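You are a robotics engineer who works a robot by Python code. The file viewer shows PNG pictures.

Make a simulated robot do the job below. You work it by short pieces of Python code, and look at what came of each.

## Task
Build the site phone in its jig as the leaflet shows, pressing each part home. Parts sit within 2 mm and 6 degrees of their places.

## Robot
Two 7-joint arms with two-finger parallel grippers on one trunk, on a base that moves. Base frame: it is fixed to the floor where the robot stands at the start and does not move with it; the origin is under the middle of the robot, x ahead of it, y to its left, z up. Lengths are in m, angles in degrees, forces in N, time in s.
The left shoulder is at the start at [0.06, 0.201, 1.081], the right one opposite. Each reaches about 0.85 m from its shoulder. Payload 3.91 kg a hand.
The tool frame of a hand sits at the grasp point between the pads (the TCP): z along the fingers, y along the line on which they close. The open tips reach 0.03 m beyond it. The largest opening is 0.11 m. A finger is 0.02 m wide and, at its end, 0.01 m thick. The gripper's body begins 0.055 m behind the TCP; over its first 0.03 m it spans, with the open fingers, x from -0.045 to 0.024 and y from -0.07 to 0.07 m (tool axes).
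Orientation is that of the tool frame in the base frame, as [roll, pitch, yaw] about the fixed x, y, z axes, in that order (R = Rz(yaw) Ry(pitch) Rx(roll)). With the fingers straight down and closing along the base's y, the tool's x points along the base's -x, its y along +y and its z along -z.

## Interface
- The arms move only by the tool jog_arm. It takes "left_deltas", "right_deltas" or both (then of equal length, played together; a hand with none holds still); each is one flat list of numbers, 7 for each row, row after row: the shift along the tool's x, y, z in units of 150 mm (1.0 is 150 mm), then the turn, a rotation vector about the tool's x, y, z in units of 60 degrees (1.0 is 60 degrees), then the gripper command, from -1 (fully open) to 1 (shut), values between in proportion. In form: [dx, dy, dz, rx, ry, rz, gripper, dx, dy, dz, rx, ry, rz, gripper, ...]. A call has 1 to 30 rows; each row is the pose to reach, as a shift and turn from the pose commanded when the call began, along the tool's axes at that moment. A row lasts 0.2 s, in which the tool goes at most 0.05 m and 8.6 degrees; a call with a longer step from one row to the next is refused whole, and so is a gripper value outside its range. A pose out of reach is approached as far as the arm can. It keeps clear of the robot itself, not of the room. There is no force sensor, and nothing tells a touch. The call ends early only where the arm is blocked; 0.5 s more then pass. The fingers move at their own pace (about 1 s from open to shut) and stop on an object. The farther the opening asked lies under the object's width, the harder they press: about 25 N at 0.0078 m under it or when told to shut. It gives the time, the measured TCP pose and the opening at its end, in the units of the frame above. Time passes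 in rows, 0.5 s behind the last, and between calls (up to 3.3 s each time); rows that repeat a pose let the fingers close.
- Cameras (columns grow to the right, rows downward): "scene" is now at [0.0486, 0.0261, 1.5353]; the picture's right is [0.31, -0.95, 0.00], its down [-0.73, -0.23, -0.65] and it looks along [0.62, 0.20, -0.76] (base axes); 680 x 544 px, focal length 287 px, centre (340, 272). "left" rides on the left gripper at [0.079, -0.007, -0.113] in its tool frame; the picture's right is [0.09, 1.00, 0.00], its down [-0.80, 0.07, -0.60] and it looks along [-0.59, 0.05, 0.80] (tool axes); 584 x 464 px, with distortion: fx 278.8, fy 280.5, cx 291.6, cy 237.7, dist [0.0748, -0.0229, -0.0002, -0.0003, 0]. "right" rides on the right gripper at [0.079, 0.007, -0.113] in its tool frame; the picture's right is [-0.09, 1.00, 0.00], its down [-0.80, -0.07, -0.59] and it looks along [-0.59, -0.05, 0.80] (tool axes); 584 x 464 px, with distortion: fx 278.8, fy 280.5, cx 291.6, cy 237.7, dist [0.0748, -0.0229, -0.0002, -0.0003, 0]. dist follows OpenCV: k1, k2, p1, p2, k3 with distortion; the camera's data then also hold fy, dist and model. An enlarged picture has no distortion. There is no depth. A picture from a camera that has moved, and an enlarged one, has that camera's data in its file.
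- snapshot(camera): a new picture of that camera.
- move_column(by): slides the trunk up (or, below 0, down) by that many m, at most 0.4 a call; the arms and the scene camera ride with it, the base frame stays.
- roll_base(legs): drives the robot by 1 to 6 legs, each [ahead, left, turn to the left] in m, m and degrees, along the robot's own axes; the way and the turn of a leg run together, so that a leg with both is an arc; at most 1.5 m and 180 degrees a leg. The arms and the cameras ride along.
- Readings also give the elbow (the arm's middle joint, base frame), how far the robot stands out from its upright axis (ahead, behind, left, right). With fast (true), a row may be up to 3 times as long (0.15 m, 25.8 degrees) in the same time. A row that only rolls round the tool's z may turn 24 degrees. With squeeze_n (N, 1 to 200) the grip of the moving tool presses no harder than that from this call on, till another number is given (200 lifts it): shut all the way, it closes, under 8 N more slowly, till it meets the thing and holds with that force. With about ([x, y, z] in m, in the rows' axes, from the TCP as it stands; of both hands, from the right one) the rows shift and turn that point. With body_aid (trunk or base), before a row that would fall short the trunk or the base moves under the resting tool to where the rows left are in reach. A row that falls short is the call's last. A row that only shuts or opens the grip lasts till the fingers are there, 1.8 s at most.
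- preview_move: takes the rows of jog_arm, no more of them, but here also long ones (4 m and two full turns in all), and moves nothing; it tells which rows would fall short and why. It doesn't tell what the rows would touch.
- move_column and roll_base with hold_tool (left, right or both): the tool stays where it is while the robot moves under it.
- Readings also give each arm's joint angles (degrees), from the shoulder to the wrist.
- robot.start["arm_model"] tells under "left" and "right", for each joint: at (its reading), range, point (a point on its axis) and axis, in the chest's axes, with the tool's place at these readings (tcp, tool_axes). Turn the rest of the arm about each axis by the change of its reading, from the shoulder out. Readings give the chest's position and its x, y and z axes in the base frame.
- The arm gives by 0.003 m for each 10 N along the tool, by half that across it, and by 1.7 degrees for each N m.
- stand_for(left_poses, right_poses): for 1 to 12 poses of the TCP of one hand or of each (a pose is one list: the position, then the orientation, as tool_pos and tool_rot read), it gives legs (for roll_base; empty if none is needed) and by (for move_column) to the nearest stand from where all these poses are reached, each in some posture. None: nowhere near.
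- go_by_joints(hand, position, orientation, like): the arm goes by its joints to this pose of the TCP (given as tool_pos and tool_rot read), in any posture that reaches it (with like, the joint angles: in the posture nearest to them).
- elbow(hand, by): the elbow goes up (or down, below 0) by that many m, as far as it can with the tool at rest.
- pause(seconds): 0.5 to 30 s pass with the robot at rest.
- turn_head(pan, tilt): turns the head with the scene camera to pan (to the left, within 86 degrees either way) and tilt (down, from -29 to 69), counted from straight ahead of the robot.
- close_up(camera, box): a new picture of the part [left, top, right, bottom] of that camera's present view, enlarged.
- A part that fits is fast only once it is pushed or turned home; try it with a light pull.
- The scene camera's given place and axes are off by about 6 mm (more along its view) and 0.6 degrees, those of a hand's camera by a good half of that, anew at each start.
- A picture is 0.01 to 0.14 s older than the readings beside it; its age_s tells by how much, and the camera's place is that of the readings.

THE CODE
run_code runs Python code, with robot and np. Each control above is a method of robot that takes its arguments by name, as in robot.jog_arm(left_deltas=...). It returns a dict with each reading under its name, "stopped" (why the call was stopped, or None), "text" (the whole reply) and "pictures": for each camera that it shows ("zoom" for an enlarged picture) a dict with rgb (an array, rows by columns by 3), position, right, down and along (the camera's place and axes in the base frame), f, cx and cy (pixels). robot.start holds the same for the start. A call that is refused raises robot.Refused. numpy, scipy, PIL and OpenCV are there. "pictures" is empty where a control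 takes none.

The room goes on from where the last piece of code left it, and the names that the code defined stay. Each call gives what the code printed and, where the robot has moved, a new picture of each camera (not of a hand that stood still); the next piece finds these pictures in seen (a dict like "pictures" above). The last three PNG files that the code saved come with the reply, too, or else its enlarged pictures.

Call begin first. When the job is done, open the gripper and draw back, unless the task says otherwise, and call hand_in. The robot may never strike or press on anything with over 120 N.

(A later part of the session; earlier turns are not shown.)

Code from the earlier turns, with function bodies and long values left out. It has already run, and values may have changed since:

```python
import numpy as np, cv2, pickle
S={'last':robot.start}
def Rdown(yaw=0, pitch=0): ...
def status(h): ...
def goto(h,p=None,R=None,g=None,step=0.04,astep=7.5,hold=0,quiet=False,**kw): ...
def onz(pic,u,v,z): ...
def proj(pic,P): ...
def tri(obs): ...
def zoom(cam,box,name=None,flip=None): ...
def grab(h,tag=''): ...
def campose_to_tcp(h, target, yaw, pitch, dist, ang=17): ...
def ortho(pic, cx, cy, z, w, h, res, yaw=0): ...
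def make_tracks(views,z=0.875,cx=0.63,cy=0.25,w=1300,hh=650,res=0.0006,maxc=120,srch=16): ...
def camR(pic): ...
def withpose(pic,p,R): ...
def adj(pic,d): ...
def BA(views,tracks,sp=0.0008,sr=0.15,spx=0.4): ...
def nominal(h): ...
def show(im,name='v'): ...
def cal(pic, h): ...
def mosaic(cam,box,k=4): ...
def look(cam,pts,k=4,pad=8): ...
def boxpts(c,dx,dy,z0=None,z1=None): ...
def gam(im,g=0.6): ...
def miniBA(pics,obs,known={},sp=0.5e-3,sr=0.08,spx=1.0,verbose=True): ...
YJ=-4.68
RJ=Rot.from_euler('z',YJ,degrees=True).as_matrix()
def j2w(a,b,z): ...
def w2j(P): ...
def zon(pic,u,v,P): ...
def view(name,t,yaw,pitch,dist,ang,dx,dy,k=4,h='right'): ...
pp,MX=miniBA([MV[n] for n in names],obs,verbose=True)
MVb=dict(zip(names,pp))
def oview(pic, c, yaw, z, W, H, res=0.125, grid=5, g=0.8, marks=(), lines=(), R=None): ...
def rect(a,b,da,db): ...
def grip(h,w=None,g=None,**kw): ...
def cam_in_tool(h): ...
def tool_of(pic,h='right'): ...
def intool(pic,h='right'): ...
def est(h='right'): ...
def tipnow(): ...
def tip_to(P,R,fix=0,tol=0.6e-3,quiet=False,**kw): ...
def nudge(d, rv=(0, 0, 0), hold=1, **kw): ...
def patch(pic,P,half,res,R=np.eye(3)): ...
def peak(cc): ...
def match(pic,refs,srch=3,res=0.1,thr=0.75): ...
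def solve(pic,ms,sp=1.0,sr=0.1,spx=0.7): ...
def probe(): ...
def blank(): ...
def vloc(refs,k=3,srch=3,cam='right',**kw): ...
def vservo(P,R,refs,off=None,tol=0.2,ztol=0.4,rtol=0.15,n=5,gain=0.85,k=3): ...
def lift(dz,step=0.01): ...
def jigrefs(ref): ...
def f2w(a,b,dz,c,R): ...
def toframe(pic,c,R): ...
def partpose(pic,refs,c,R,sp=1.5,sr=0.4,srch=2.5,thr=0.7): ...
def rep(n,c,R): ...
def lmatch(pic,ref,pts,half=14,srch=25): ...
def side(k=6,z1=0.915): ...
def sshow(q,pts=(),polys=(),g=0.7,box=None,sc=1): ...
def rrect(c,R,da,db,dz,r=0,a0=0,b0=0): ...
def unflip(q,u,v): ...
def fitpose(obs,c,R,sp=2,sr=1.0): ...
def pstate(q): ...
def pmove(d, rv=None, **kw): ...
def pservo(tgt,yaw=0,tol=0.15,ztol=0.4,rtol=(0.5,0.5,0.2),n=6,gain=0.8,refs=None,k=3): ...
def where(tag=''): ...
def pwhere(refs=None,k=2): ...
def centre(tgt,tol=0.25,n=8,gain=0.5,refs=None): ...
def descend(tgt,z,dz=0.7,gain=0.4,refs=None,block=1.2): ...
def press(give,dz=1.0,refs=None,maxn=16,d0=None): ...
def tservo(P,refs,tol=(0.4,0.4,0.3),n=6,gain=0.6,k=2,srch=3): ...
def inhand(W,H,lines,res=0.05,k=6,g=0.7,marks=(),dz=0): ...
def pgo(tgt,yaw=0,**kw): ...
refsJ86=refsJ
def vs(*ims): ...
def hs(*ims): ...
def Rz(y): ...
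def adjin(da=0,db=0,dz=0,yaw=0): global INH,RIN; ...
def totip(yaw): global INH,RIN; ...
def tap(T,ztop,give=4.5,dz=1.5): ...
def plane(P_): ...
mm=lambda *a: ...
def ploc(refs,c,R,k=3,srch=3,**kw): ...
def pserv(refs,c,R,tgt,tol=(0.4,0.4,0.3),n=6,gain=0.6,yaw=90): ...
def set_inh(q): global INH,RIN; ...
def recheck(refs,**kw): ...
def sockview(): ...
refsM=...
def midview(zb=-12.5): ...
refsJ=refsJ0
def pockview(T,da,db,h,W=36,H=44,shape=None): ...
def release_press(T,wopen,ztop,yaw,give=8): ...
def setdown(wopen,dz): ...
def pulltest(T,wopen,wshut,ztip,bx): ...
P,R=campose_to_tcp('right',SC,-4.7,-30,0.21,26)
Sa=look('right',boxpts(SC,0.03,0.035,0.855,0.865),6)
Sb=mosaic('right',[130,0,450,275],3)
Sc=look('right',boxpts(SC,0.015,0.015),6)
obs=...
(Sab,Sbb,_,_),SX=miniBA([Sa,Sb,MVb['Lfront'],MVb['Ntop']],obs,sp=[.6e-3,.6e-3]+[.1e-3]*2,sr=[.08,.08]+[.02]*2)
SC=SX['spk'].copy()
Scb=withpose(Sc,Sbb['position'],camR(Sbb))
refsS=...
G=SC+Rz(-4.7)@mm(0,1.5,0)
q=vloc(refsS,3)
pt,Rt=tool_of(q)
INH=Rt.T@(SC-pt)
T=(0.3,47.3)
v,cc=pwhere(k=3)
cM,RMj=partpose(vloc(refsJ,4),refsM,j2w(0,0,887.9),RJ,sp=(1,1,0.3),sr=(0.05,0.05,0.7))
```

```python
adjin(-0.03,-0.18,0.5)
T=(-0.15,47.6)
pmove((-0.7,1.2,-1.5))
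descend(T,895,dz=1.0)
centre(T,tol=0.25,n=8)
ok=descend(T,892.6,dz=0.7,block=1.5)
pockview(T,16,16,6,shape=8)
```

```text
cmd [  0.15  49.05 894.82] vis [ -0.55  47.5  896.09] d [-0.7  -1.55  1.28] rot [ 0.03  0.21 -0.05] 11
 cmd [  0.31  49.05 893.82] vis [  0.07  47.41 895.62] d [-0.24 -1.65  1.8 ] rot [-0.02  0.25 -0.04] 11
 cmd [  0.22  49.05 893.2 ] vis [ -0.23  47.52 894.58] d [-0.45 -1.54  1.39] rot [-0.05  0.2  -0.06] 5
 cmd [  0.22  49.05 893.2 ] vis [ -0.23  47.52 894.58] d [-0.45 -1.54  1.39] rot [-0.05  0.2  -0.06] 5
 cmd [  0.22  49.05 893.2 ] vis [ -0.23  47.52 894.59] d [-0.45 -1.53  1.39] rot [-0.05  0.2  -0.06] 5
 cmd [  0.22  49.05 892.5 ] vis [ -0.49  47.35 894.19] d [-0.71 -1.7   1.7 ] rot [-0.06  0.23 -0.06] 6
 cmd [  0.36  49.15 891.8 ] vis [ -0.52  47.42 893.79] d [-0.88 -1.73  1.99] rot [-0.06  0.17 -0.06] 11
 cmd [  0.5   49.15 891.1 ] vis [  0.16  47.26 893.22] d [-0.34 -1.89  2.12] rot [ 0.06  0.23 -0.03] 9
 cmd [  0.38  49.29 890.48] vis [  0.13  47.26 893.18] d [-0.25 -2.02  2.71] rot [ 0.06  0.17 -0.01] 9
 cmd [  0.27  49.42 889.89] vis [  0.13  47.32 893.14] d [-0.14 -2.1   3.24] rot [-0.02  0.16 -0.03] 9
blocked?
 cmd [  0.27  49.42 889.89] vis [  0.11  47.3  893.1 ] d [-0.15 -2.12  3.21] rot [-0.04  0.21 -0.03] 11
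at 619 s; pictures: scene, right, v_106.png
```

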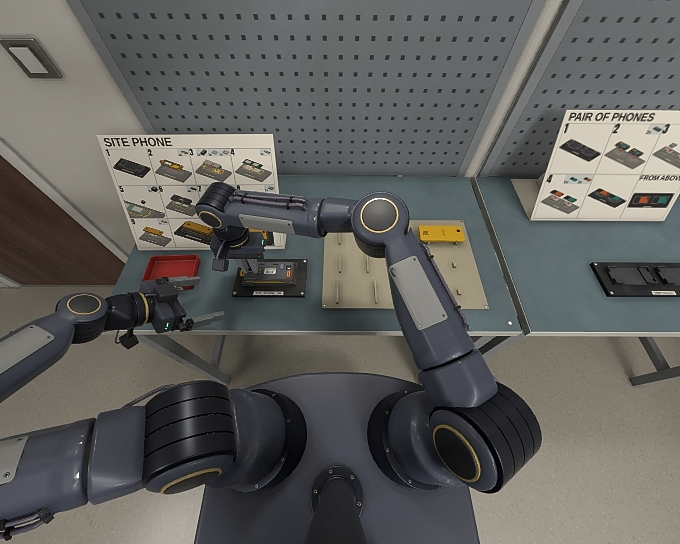

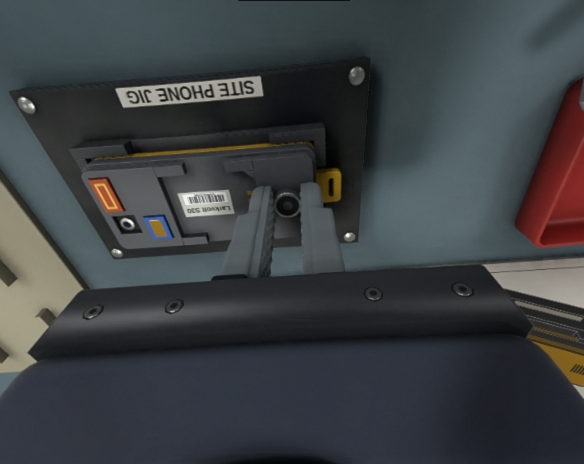

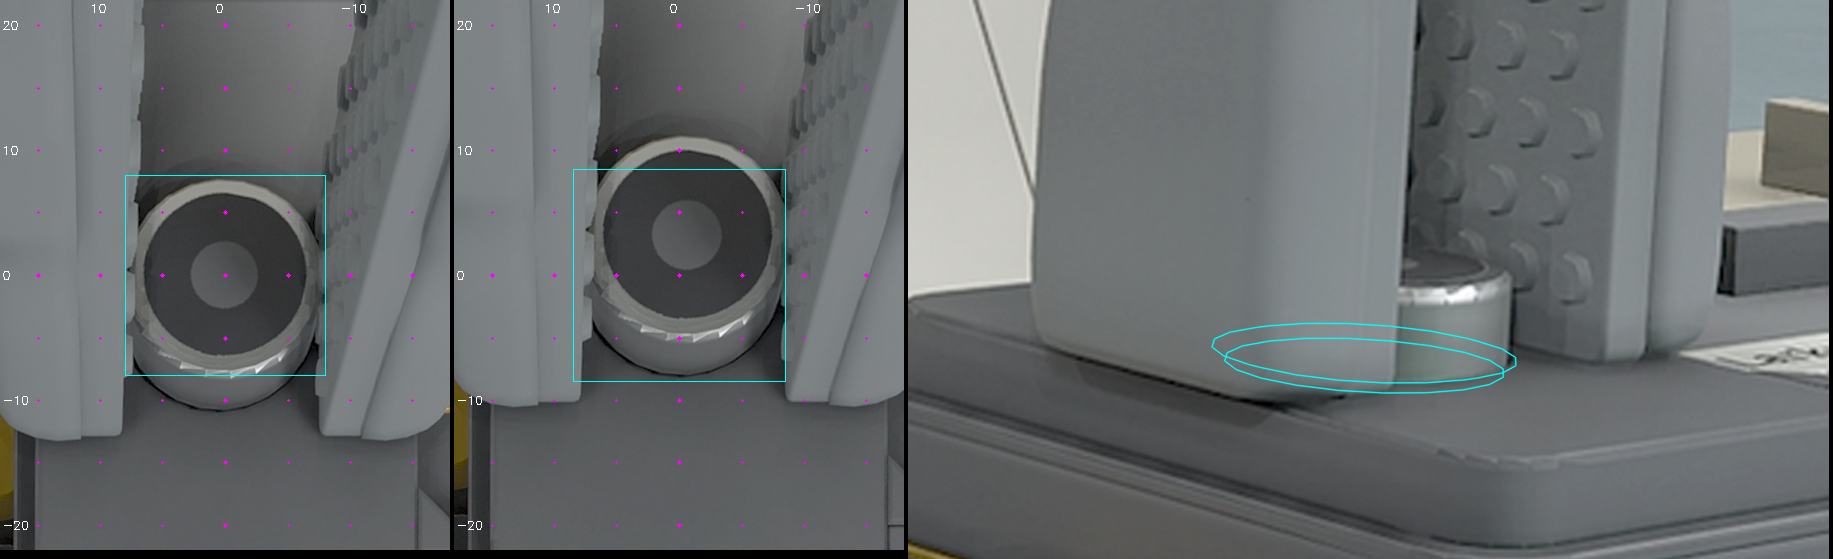

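```python
pmove((0,0,1.5)); pwhere()
grip('right',0.022,squeeze_n=25)
pmove((0,0,10),step=0.004); totip(0)
pockview(T,16,16,6,shape=8)
```

```text
cmd [  0.27  49.42 891.39] vis [  0.06  47.32 893.27] d [-0.21 -2.1   1.88] rot [ 0.06  0.27 -0.02] 9
width 0.0221 None
 cmd [ -1.05  49.52 897.17] vis [ -2.46  47.91 898.93] d [-1.41 -1.61  1.76] rot [-0.05 -0.18 -0.05] 11
at 622 s; pictures: scene, right, v_107.png
```

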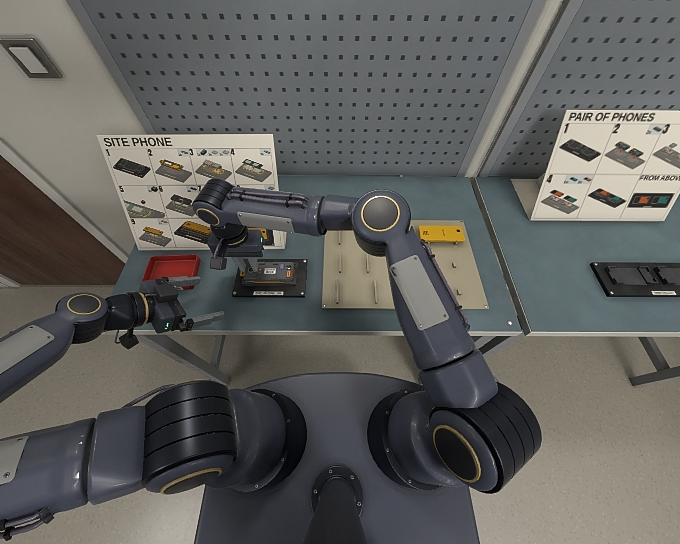

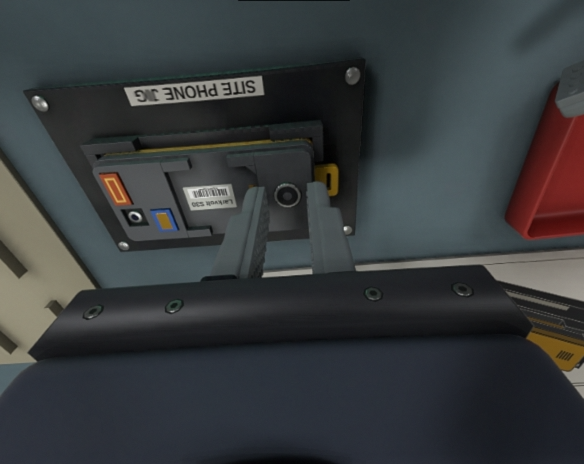

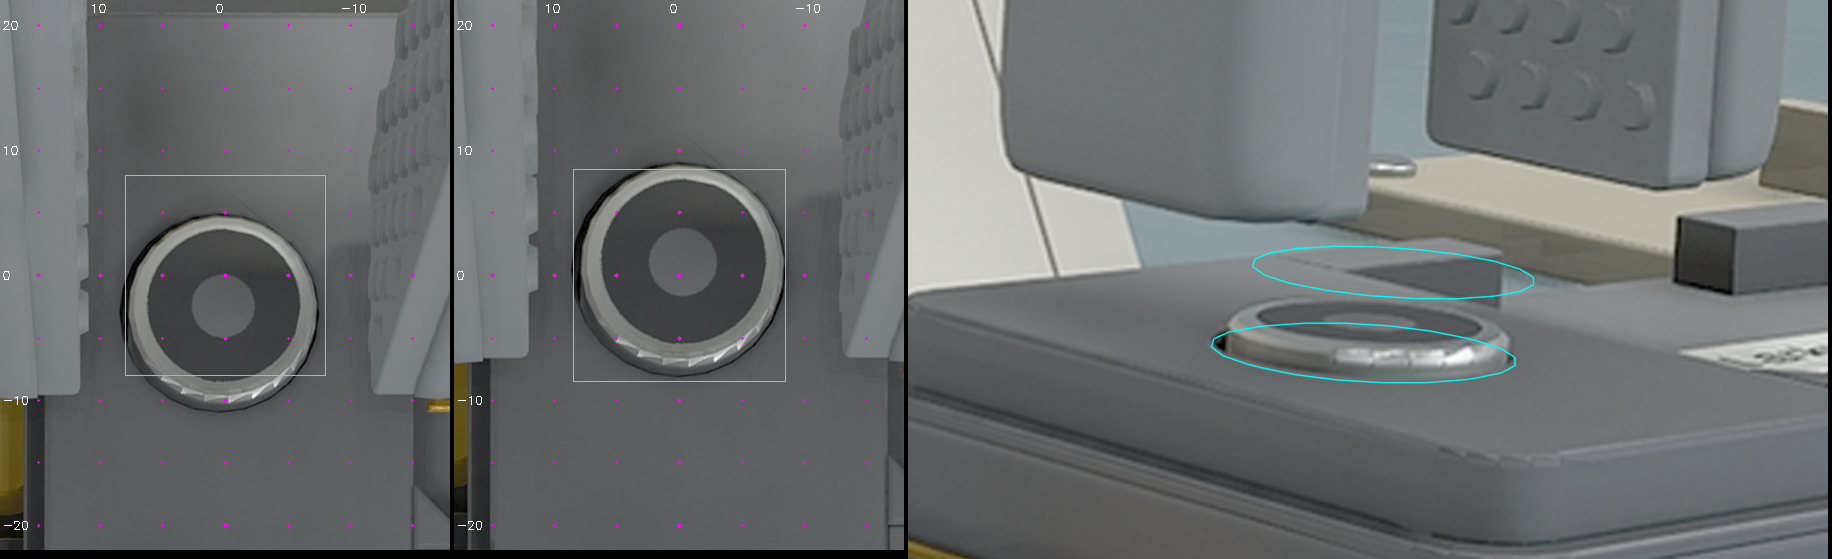

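```python
T=(0.1,47.5)
grip('right',g=1.0)
v,cc=tap(T,889.9,give=8,dz=1.5)
pmove((0,0,v[2]-cc[2]+4),step=0.004)
tot=pulltest(T,0.022,0.008,888.6,boxpts(j2w(0,47,0),0.03,0.022,0.872,0.896))
```

```text
width 0.0002 None
 cmd [ -1.05  49.52 897.17] vis [ -2.39  48.11 899.27] d [-1.34 -1.42  2.11] rot [-0.16 -0.15 -0.05] 11
 cmd [  1.44  48.92 889.79] vis [  1.08  48.16 890.98] d [-0.36 -0.76  1.18] rot [-0.15 -0.13 -0.04] 11
 cmd [  1.44  48.92 888.29] vis [  0.93  48.21 890.32] d [-0.51 -0.7   2.03] rot [-0.15 -0.15 -0.03] 11
 cmd [  1.44  48.92 886.79] vis [  0.97  48.34 890.23] d [-0.47 -0.57  3.44] rot [-0.11 -0.17 -0.04] 11
 cmd [  1.44  48.92 885.29] vis [  1.01  48.36 890.21] d [-0.42 -0.55  4.92] rot [ 0.02 -0.23 -0.04] 11
 cmd [  1.44  48.92 883.79] vis [  1.02  48.34 890.14] d [-0.42 -0.58  6.35] rot [ 0.07 -0.23 -0.05] 11
 cmd [  1.44  48.92 882.29] vis [  1.03  48.33 890.14] d [-0.41 -0.58  7.85] rot [ 0.12 -0.25 -0.06] 11
 cmd [  1.44  48.92 880.79] vis [  1.03  48.31 890.02] d [-0.41 -0.61  9.23] rot [ 0.14 -0.27 -0.06] 10
width 0.0217 None
 cmd [  1.44  48.92 894.02] vis [  0.74  47.73 894.96] d [-0.7  -1.19  0.94] rot [-0.07  0.02 -0.05] 10
 cmd [  1.18  48.82 893.02] vis [  0.72  47.83 894.62] d [-0.46 -0.99  1.6 ] rot [-0.1  -0.01 -0.03] 10
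 cmd [  0.93  48.69 892.02] vis [  0.71  47.82 893.51] d [-0.22 -0.87  1.49] rot [-0.13  0.12 -0.03] 10
 cmd [  0.69  48.56 891.02] vis [ -0.01  47.83 892.51] d [-0.7  -0.73  1.49] rot [-0.13  0.09 -0.03] 10
 cmd [  0.69  48.43 890.02] vis [  0.84  46.21 891.04] d [ 0.15 -2.21  1.02] rot [-0.1   0.03 -0.05] 11
 cmd [  0.39  48.94 889.02] vis [  0.62  47.43 890.51] d [ 0.22 -1.51  1.48] rot [-0.13  0.04 -0.02] 10
 cmd [  0.19  48.94 888.02] vis [ -0.44  47.54 889.14] d [-0.63 -1.41  1.12] rot [-0.14  0.04 -0.05] 10
 cmd [  0.4   48.94 887.48] vis [ -0.04  47.51 889.01] d [-0.45 -1.43  1.53] rot [-0.06  0.07 -0.04] 10
 cmd [  0.4   48.94 887.07] vis [  0.18  47.5  889.02] d [-0.22 -1.44  1.95] rot [-0.08  0.05 -0.04] 10
 cmd [  0.4   48.94 886.65] vis [  0.18  47.5  889.02] d [-0.22 -1.44  2.36] rot [-0.08  0.04 -0.04] 10
blocked?
 cmd [  0.4   48.94 886.65] vis [  0.18  47.5  889.02] d [-0.22 -1.44  2.36] rot [-0.08  0.04 -0.04] 10
width 0.0154 None
 cmd [  0.4   48.94 886.65] vis [  0.21  47.68 888.94] d [-0.19 -1.26  2.28] rot [-0.11  0.1   0.  ] 11
 cmd [  0.4   48.94 887.65] vis [  0.21  47.68 888.98] d [-0.19 -1.26  1.32] rot [-0.14  0.13  0.01] 11
 cmd [  0.4   48.94 888.65] vis [  0.14  47.54 889.82] d [-0.26 -1.4   1.16] rot [-0.22  0.11  0.01] 10
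 cmd [  0.4   48.94 889.65] vis [  0.01  47.56 890.6 ] d [-0.39 -1.38  0.95] rot [-0.16  0.18  0.01] 11
at 638 s; pictures: scene, right, v_108.png
```

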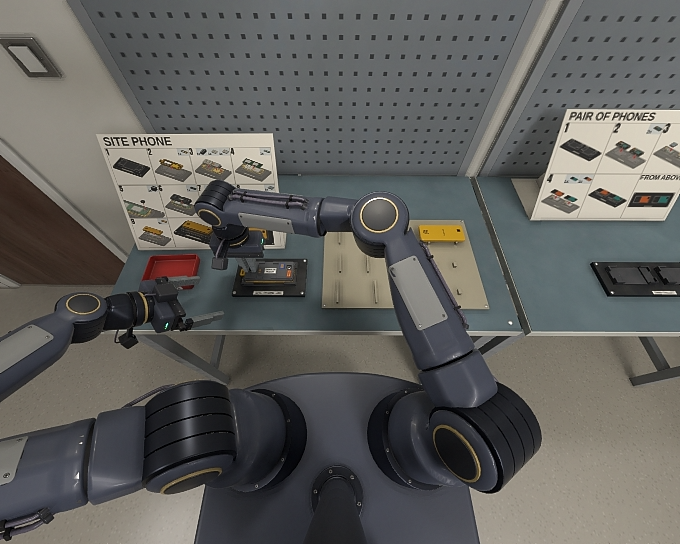

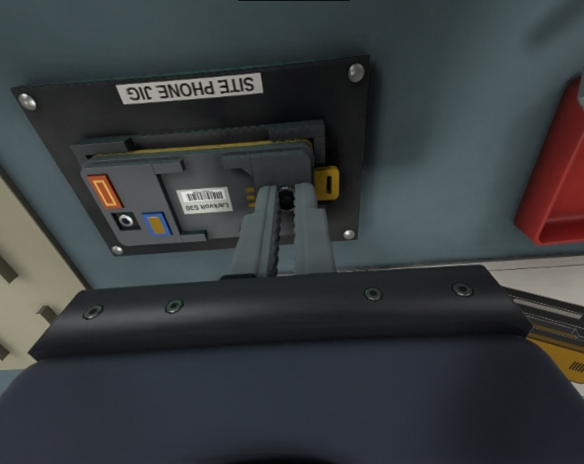

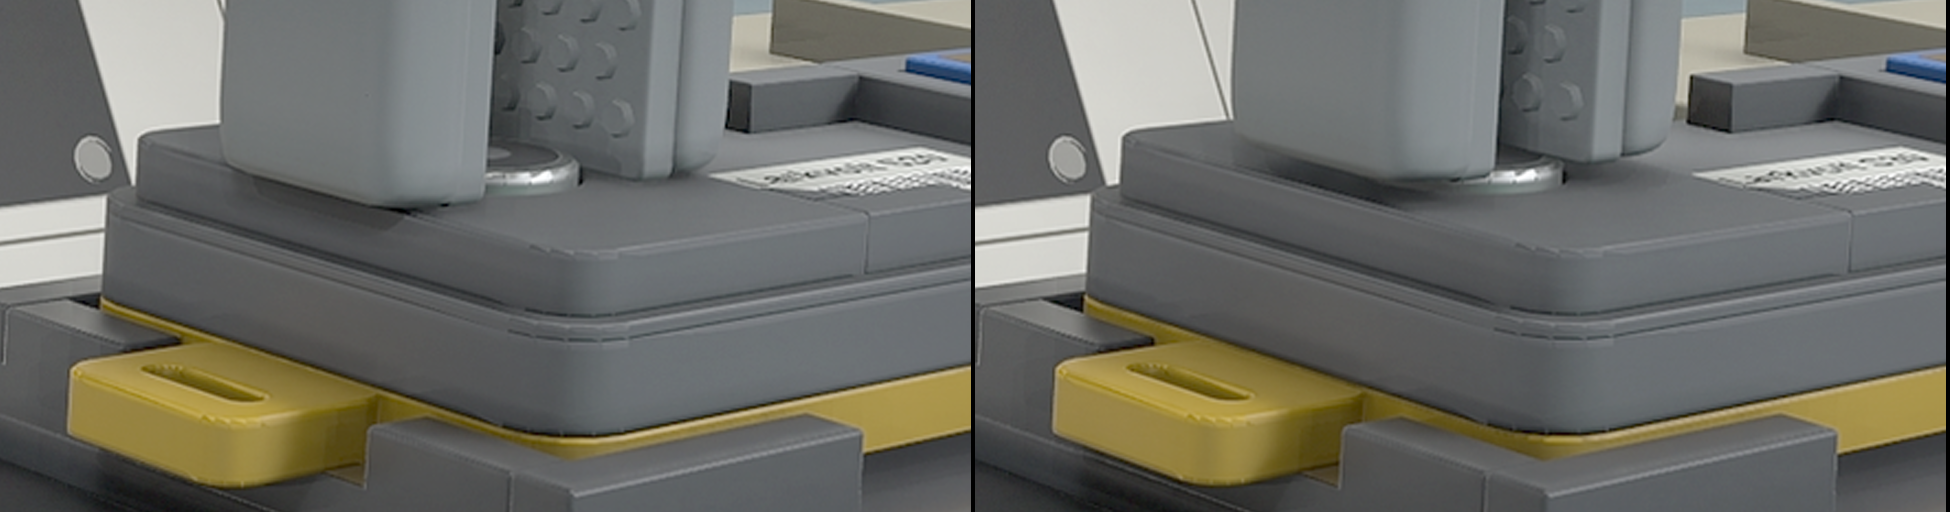

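```python
pmove((0,0,8),step=0.004); grip('right',0.09,squeeze_n=25)
def topshot(a,b,z=887.9,W=26,H=26,res=0.04):
    # put the camera nearly straight above the point
    P,R=campose_to_tcp('right',j2w(a,b,z),YJ,0,0.165,4)
    r=goto('right',P,R,hold=2,quiet=True,step=0.02)
    q=look('right',boxpts(j2w(a,b,z),H/2e3,W/2e3),6)
    return oview(q,j2w(a,b,0),YJ,z/1e3,W,H,res=res,g=0.5,grid=0)
pmove((0,0,12),step=0.01)
P,R=campose_to_tcp('right',j2w(0,47,888),YJ,0,0.165,4); print(P)
blank()
```

```text
width 0.0902 None
[0.6891 0.4965 0.9396]
at 641 s; pictures: scene, right, z_109.png
```

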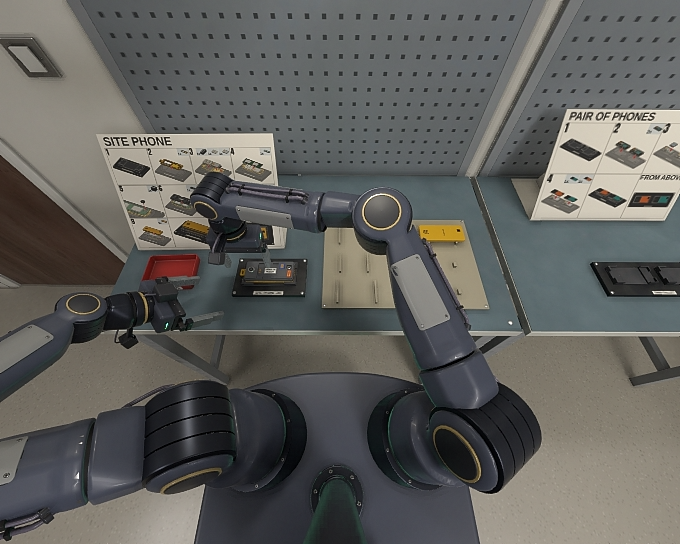

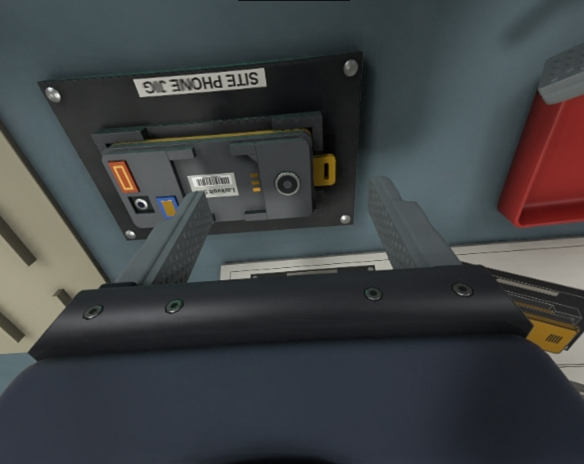

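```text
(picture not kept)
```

```python
grip('right',0.03)
i1=topshot(0,47.5,W=24,H=24)
i2=topshot(11,-33,W=20,H=24)
i3=topshot(-12,-53,W=18,H=26)
show(hs(i1,i2,i3))
```

```text
width 0.0304 None
at 646 s; pictures: scene, right, v_110.png
```

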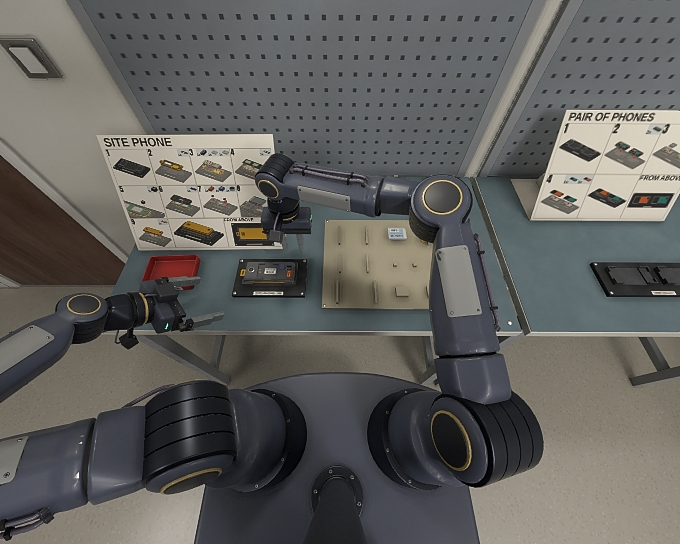

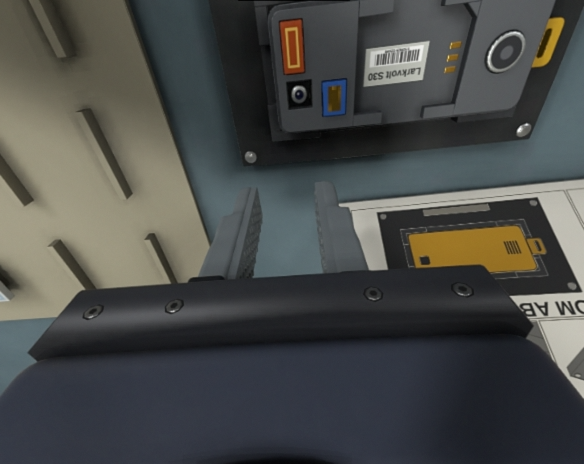

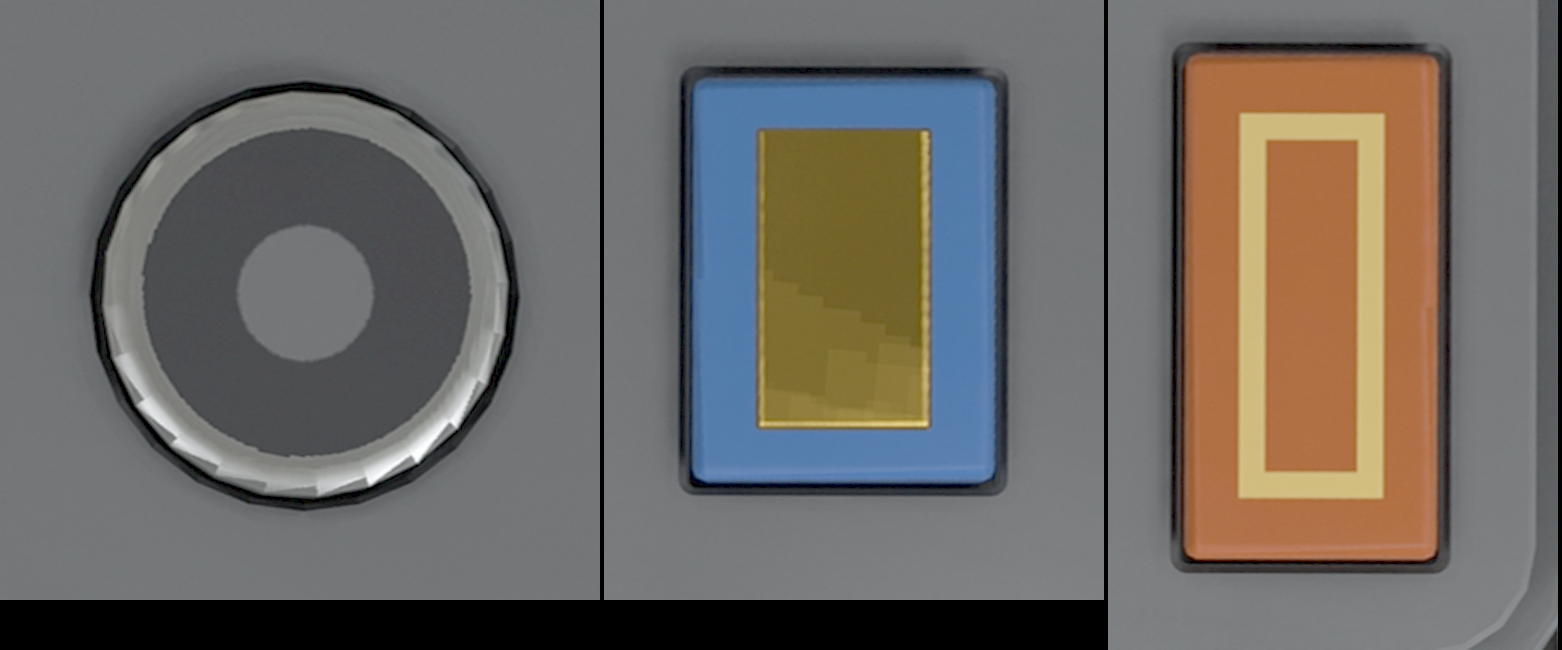

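```python
grip('right',0.06)
AC0=np.array([0.731,0.098,0.872])
tip_to([0.64,0.30,0.95],Rdown(-5),quiet=True)
P,R=campose_to_tcp('right',AC0,-5,-35,0.22,27); print(P)
r=goto('right',P+[0,0,0.03],R,quiet=True)
r=goto('right',P,R,hold=2,step=0.02)
Aa=look('right',boxpts(AC0,0.03,0.04,0.858,0.876),6)
r=goto('right',P+[0,0,0.04],R,quiet=True)
tip_to([AC0[0],AC0[1],0.94],Rdown(-95),quiet=True)
tip_to([AC0[0],AC0[1],0.905],Rdown(-95),hold=2)
Ab=mosaic('right',[150,40,430,275],4)
show(gam(Aa['rgb'],0.8)); show(gam(Ab['rgb'],0.8)); print(S['last']['right_joint angles'])
```

```text
width 0.0595 None
[0.6659 0.0967 0.928 ]
right pos [0.665  0.0973 0.9273] rot [179.9, 34.8, 174.9] w 0.0595 err mm [-0.9149  0.6325 -0.7321] stop None
 tip [730.1  96.9 905.5] err [ 0.9  1.1 -0.5] rot err [0.02 0.11 0.01]
[22.2, 61.4, 53.7, 72.2, -66.0, 81.0, 127.7]
at 656 s; pictures: scene, right, v_111.png, v_112.png
```

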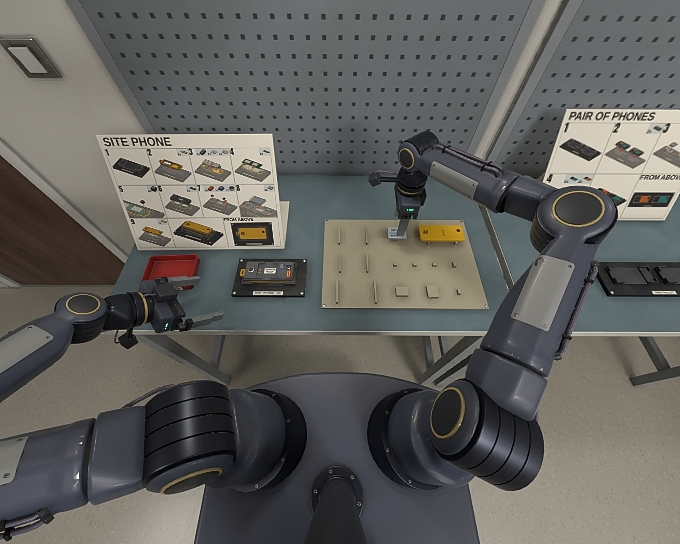

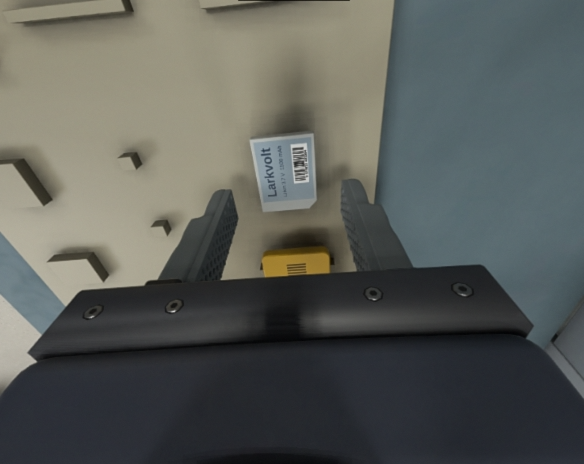

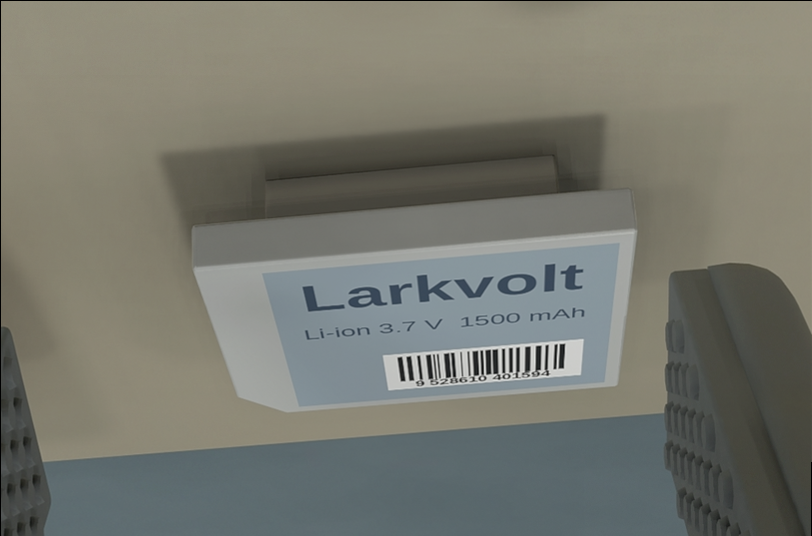

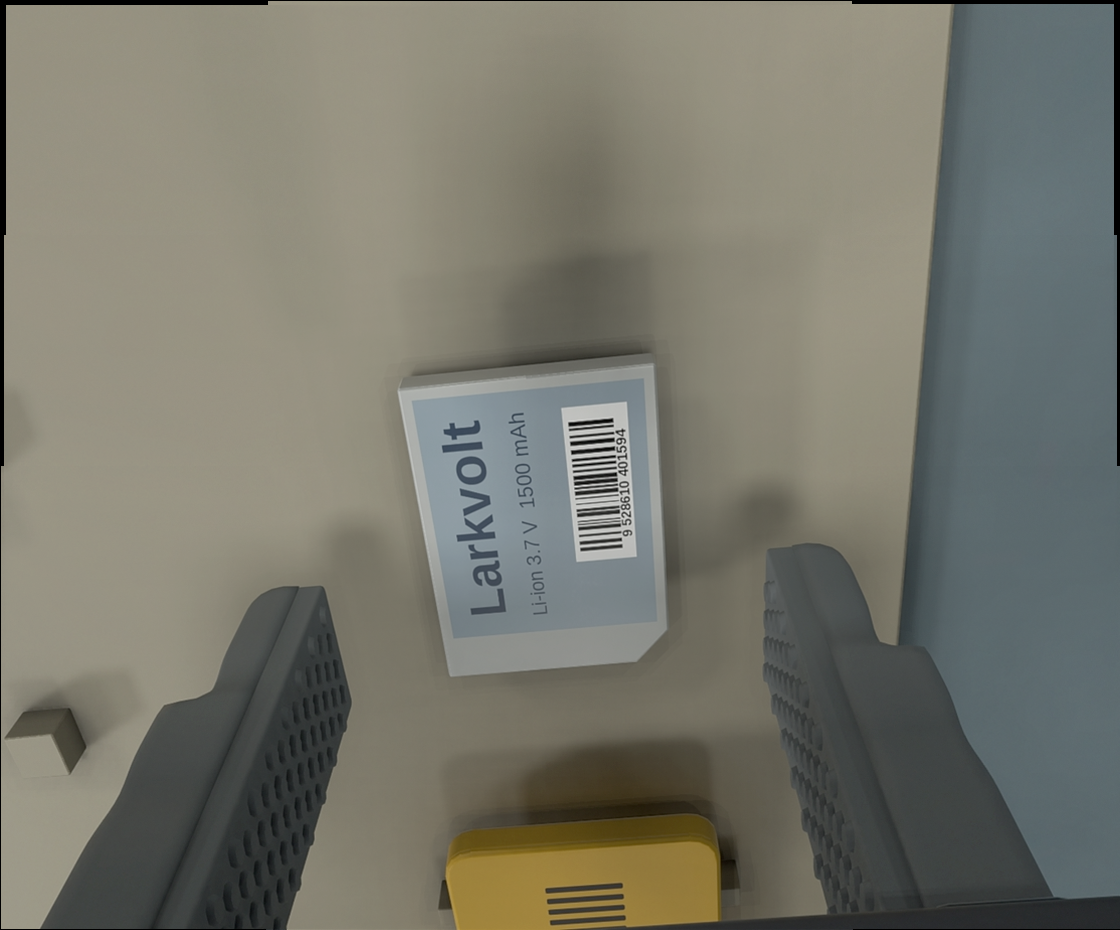

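```python
obs=dict(RN={0:(262,273),1:(454,638),2:(1048,574)},LN={0:(620,243),1:(412,401),2:(1240,557)},LF={0:(605,382),1:(644,378)},RF={0:(299,406),1:(657,621),2:(1042,722)},
wRN={0:(383,355),1:(577,561),2:(1097,668)},wLN={0:(583,339),1:(561,408),2:(1211,659)},wLF={0:(581,375),1:(627,401)},wRF={0:(388,391),1:(636,556),2:(1094,708)},
cRN={0:(193,268),1:(450,676),2:(1010,570)},cLN={0:(637,231),1:(398,390),2:(1248,549)},cLF={0:(618,386),1:(654,363)})
(Aab,Abb,_),AX=miniBA([Aa,Ab,MVb['Rtop']],obs,sp=[.6e-3,.6e-3,.1e-3],sr=[.08,.08,.02])
c1,n1,e1=plane([AX[k] for k in AX if k[0]!='c']); print(c1,n1,e1)
d=AX['LN']+AX['LF']-AX['RN']-AX['RF']; AY=np.degrees(np.arctan2(-d[0],d[1])); print(AY)
OA=(AX['cRN']+AX['cLF'])/2; OA[2]=c1[2]; RA=Rz(AY+180)
print('bottom',zon(Aab,192,227,AX['cRN']),zon(Aab,634,188,AX['cLN']))
show(hs(*[oview(q_,OA,AY+180,OA[2],64,52,res=0.09,lines=[rect(0,0,40,52)]) for q_ in(Abb,MVb['Rtop'])]))
```

```text
pose corr [[-0.29  0.24 -0.18 -0.36  0.38 -0.24]
 [-0.05 -0.23 -0.57  0.37 -0.17  0.31]
 [-0.01 -0.01  0.01  0.02 -0.05  0.01]]
RN [710.   80.8 872.8] res [0.2 0.7 1.2]
LN [713.4 122.5 873. ] res [0.1 0.9 1.4]
LF [749.3 119.6 872.9] res [0.2 0.2]
RF [745.8  77.9 872.8] res [0.5 0.4 1.2]
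wRN [734.   91.4 872.8] res [0.1 0.3 0.5]
wLN [736.  117.3 873. ] res [0.6 0.4 1.4]
wLF [746.2 116.5 872.9] res [0.2 0.2]
wRF [744.   90.5 873. ] res [0.4 0.8 0.8]
cRN [707.6  73.  872.5] res [0.7 0.5 2. ]
cLN [711.8 124.4 872.7] res [0.7 0.6 0.5]
cLF [751.1 121.4 872.8] res [0.5 0.5]
[0.7348 0.1021 0.8729] [-0.0002 -0.002   1.    ] [-0.0146  0.032  -0.0473 -0.0035 -0.0999  0.0274 -0.0186  0.1246]
-4.7395284394339035
bottom [0.7076 0.0731 0.867 ] [0.7118 0.1247 0.867 ]
at 656 s; pictures: v_113.png
```

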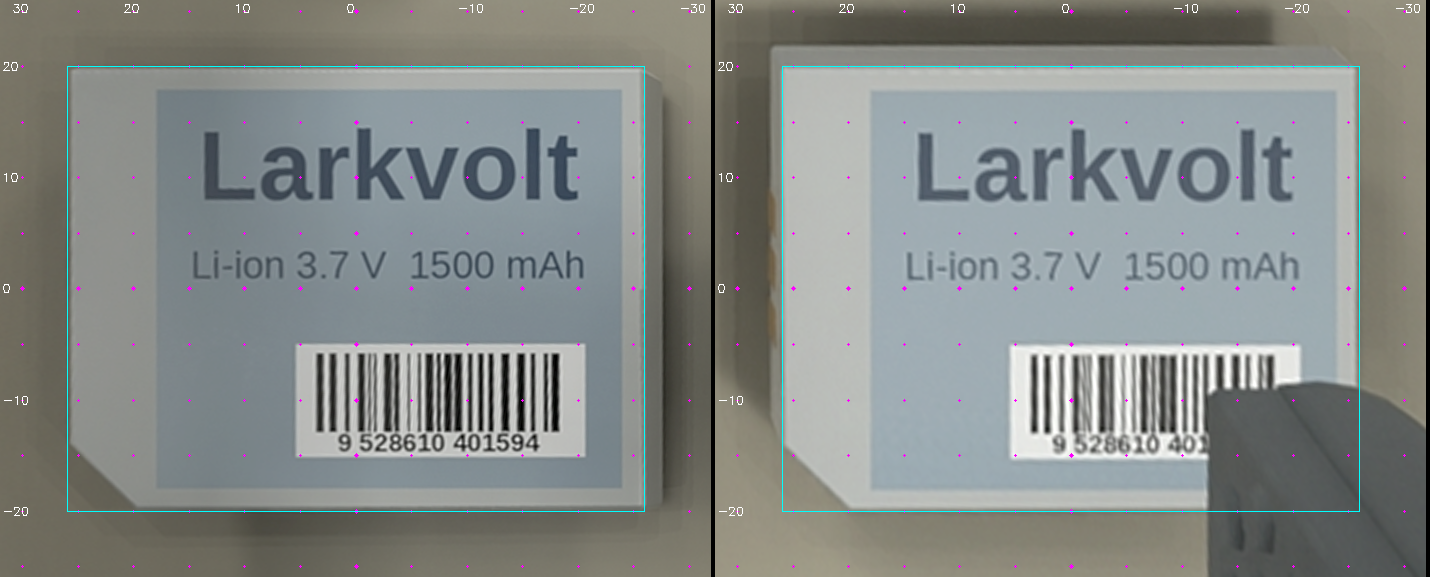

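```python
AbP=toframe(Abb,OA,RA)
refsA=[(AbP,mm(a,b,0),h) for a,b,h in[(11,10,4),(11,-3,4),(11,-16,4),(2,10,3),(2,-17,3),(-5,5,2.5),(-5,-20.5,2.5),(-15,5,2.5),(-15,-20.5,2.5),(-13,-8,3),(17.8,17.8,1.6),(17.8,-23.8,1.6),(-17.8,-23.8,1.6),(-17.8,17.8,1.6)]]
grip('right',0.052)
Rg=RA@Rdown(90)
tip_to(OA+mm(0,0,6),Rg,step=0.015,hold=2)
q=pserv(refsA,OA,RA,(0,0,4),tol=(0.6,0.6,1.5))
q=pserv(refsA,OA,RA,(0,0,-3.0),tol=(0.5,0.35,0.4),n=8)
r=grip('right',0.031,squeeze_n=22)
q=pserv(refsA,OA,RA,(0,0,-3),n=0); set_inh(q)
lift(0.008,0.003); lift(0.06,0.015)
pgo((20,-280,945),yaw=-150)
pgo((10,-240,945),yaw=-75)
pgo((0,-200,945),yaw=0)
T=(0,4.4)
pgo((*T,930))
pgo((*T,901),hold=2,step=0.01)
refsJ=refsJ86
q=recheck(refsA,sr=0.3)
v,cc=pwhere(k=3); c,R=pstate(S['q'])
cM,RMj=partpose(vloc(refsJ,4),refsM,j2w(0,0,887.9),RJ,sp=(1,1,0.3),sr=(0.05,0.05,0.7)); rep('mid',cM,RMj)
q=S['q']
im1=oview(q,j2w(0,-10,0),YJ,0.8879,70,64,res=0.1,g=0.6,lines=[rect(0,14.4,41,53)])
BXb=boxpts(j2w(0,4,0),0.03,0.035,0.878,0.908)
Ls=side(); show(hs(im1,sshow(Ls,[],[rrect(c,R,40,52,0),rrect(c,R,40,52,-6),rrect(j2w(*T,887.9),RJ,41,53,0)],box=BXb,sc=2)))
```

```text
width 0.0525 None
 tip [727.4  95.7 879.7] err [ 2.   1.5 -0.8] rot err [0.05 0.07 0.29]
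 tip in part [1.77 1.34 6.81] rot [-0.01  0.1  -0.27] n 13 0.04
 tip in part [-0.1  -0.09  5.09] rot [-0.04  0.06 -0.28] n 13 0.05
 tip in part [-0.1  -0.09  5.09] rot [-0.04  0.06 -0.28] n 13 0.06
 tip in part [-0.35  0.06 -2.99] rot [ 0.07 -0.06 -0.27] n 13 0.08
width 0.0393 None
 tip in part [ 0.02 -0.17 -2.76] rot [ 0.12 -0.13 -0.28] n 13 0.09
 in-hand change [-0.02  0.06 -0.08] [0.12 0.01 0.05] n 12 0.21
 cmd [ -0.02   4.46 900.92] vis [ -0.06   3.6  901.98] d [-0.04 -0.87  1.06] rot [ 0.12 -0.1  -0.09] 13
  part: n 6 res [1.1 4.3 3.9 0.9 0.6 1. ] shift [ 0.24 -0.31  0.37] turn [-0.01  0.   -0.32]
mid [  0.24  -0.31 888.27] rot [-0.01  0.   -0.32]
at 672 s; pictures: scene, right, v_114.png
```

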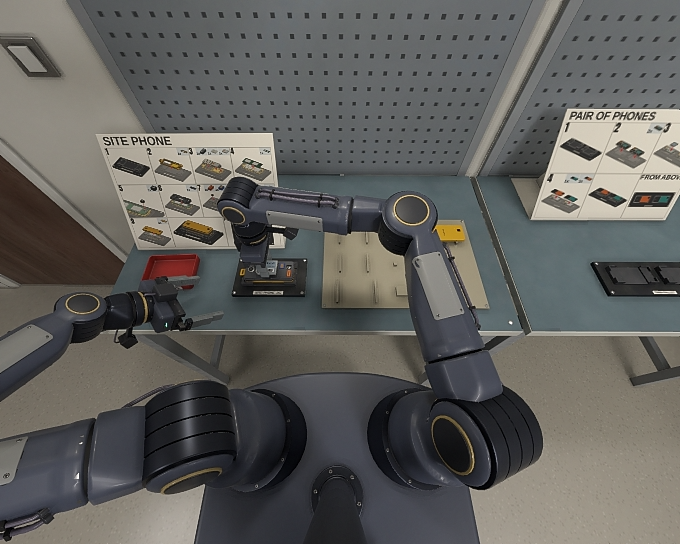

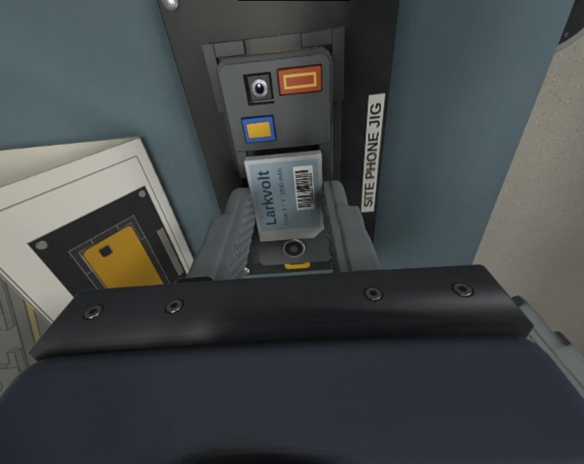

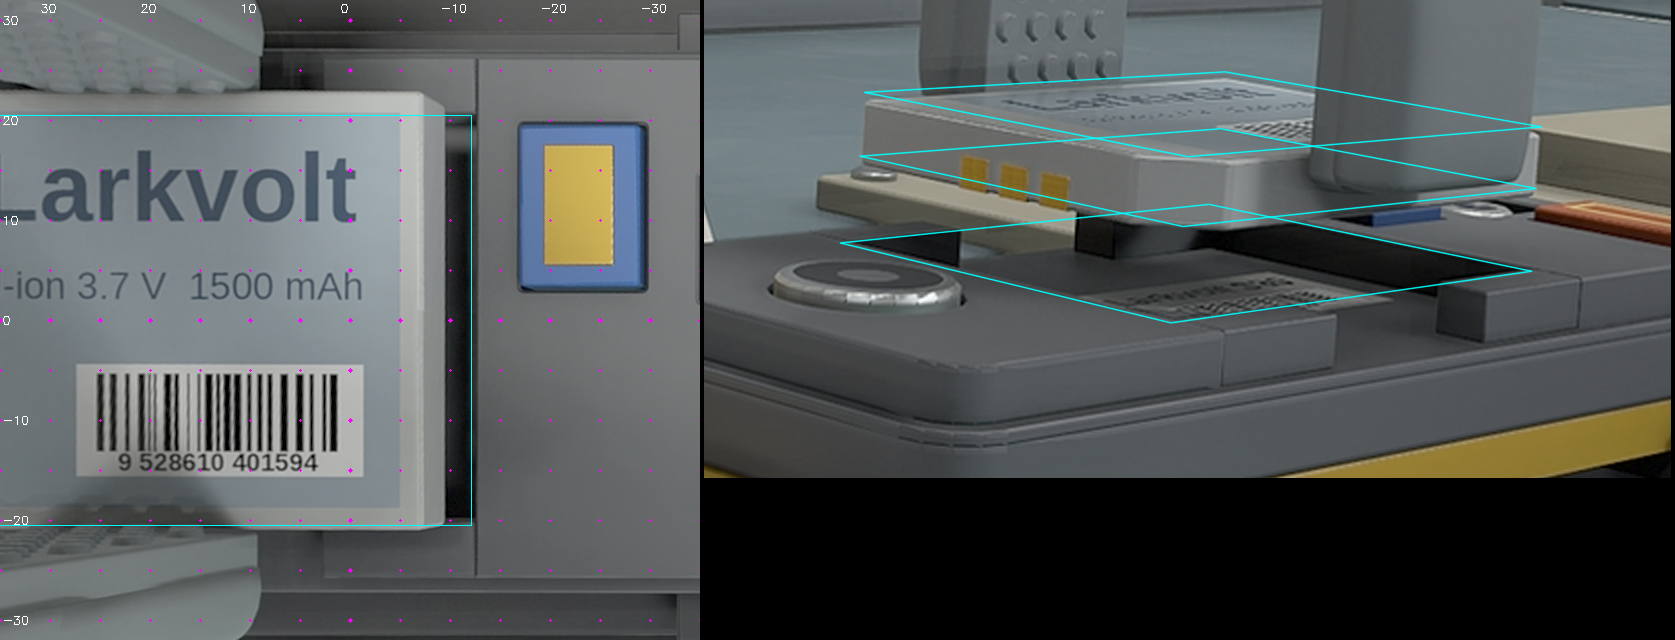

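```python
adjin(0,0.15,-0.35)
T=(0.4,3.85)
pmove((0.4,0.1,-4.5),(0,0,-0.1),step=0.003)
descend(T,895,dz=1.0)
centre(T,tol=0.3,n=6)
ok=descend(T,890.2,dz=0.8,block=1.6)
Ls=side(); im1=sshow(Ls,box=BXb,sc=1.7,g=0.6)
show(hs(inhand(70,60,[rect(0,0,40,52)],res=0.1),im1))
```

```text
cmd [  0.38   4.71 896.07] vis [  0.54   3.9  897.13] d [ 0.16 -0.82  1.06] rot [ 0.09 -0.17 -0.09] 13
 cmd [  0.38   4.71 895.07] vis [  0.55   3.91 896.98] d [ 0.17 -0.8   1.91] rot [ 0.14 -0.21 -0.07] 13
 cmd [  0.38   4.71 894.07] vis [  0.5    3.84 895.87] d [ 0.12 -0.88  1.79] rot [ 0.13 -0.16 -0.08] 13
 cmd [  0.38   4.71 893.21] vis [  0.53   3.78 894.87] d [ 0.15 -0.93  1.67] rot [ 0.08 -0.08 -0.1 ] 13
 cmd [  0.38   4.71 893.21] vis [  0.53   3.78 894.87] d [ 0.15 -0.93  1.66] rot [ 0.08 -0.08 -0.1 ] 13
 cmd [  0.38   4.71 893.21] vis [  0.53   3.78 894.87] d [ 0.15 -0.93  1.66] rot [ 0.08 -0.08 -0.1 ] 13
 cmd [  0.38   4.71 892.41] vis [  0.43   3.72 893.81] d [ 0.05 -0.99  1.4 ] rot [ 0.08 -0.15 -0.09] 13
 cmd [  0.38   4.71 891.61] vis [  0.82   3.64 892.78] d [ 0.44 -1.08  1.17] rot [ 0.06 -0.1  -0.06] 13
 cmd [  0.21   4.8  890.81] vis [  0.85   3.61 891.33] d [ 0.63 -1.19  0.53] rot [ 0.09 -0.07 -0.09] 13
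 cmd [  0.03   4.9  890.01] vis [  0.78   3.59 891.02] d [ 0.74 -1.31  1.01] rot [ 0.19 -0.12 -0.07] 13
 cmd [ -0.12   5.   889.21] vis [  0.77   3.48 890.38] d [ 0.88 -1.52  1.17] rot [ 0.19 -0.12 -0.09] 13
at 677 s; pictures: scene, right, v_115.png
```

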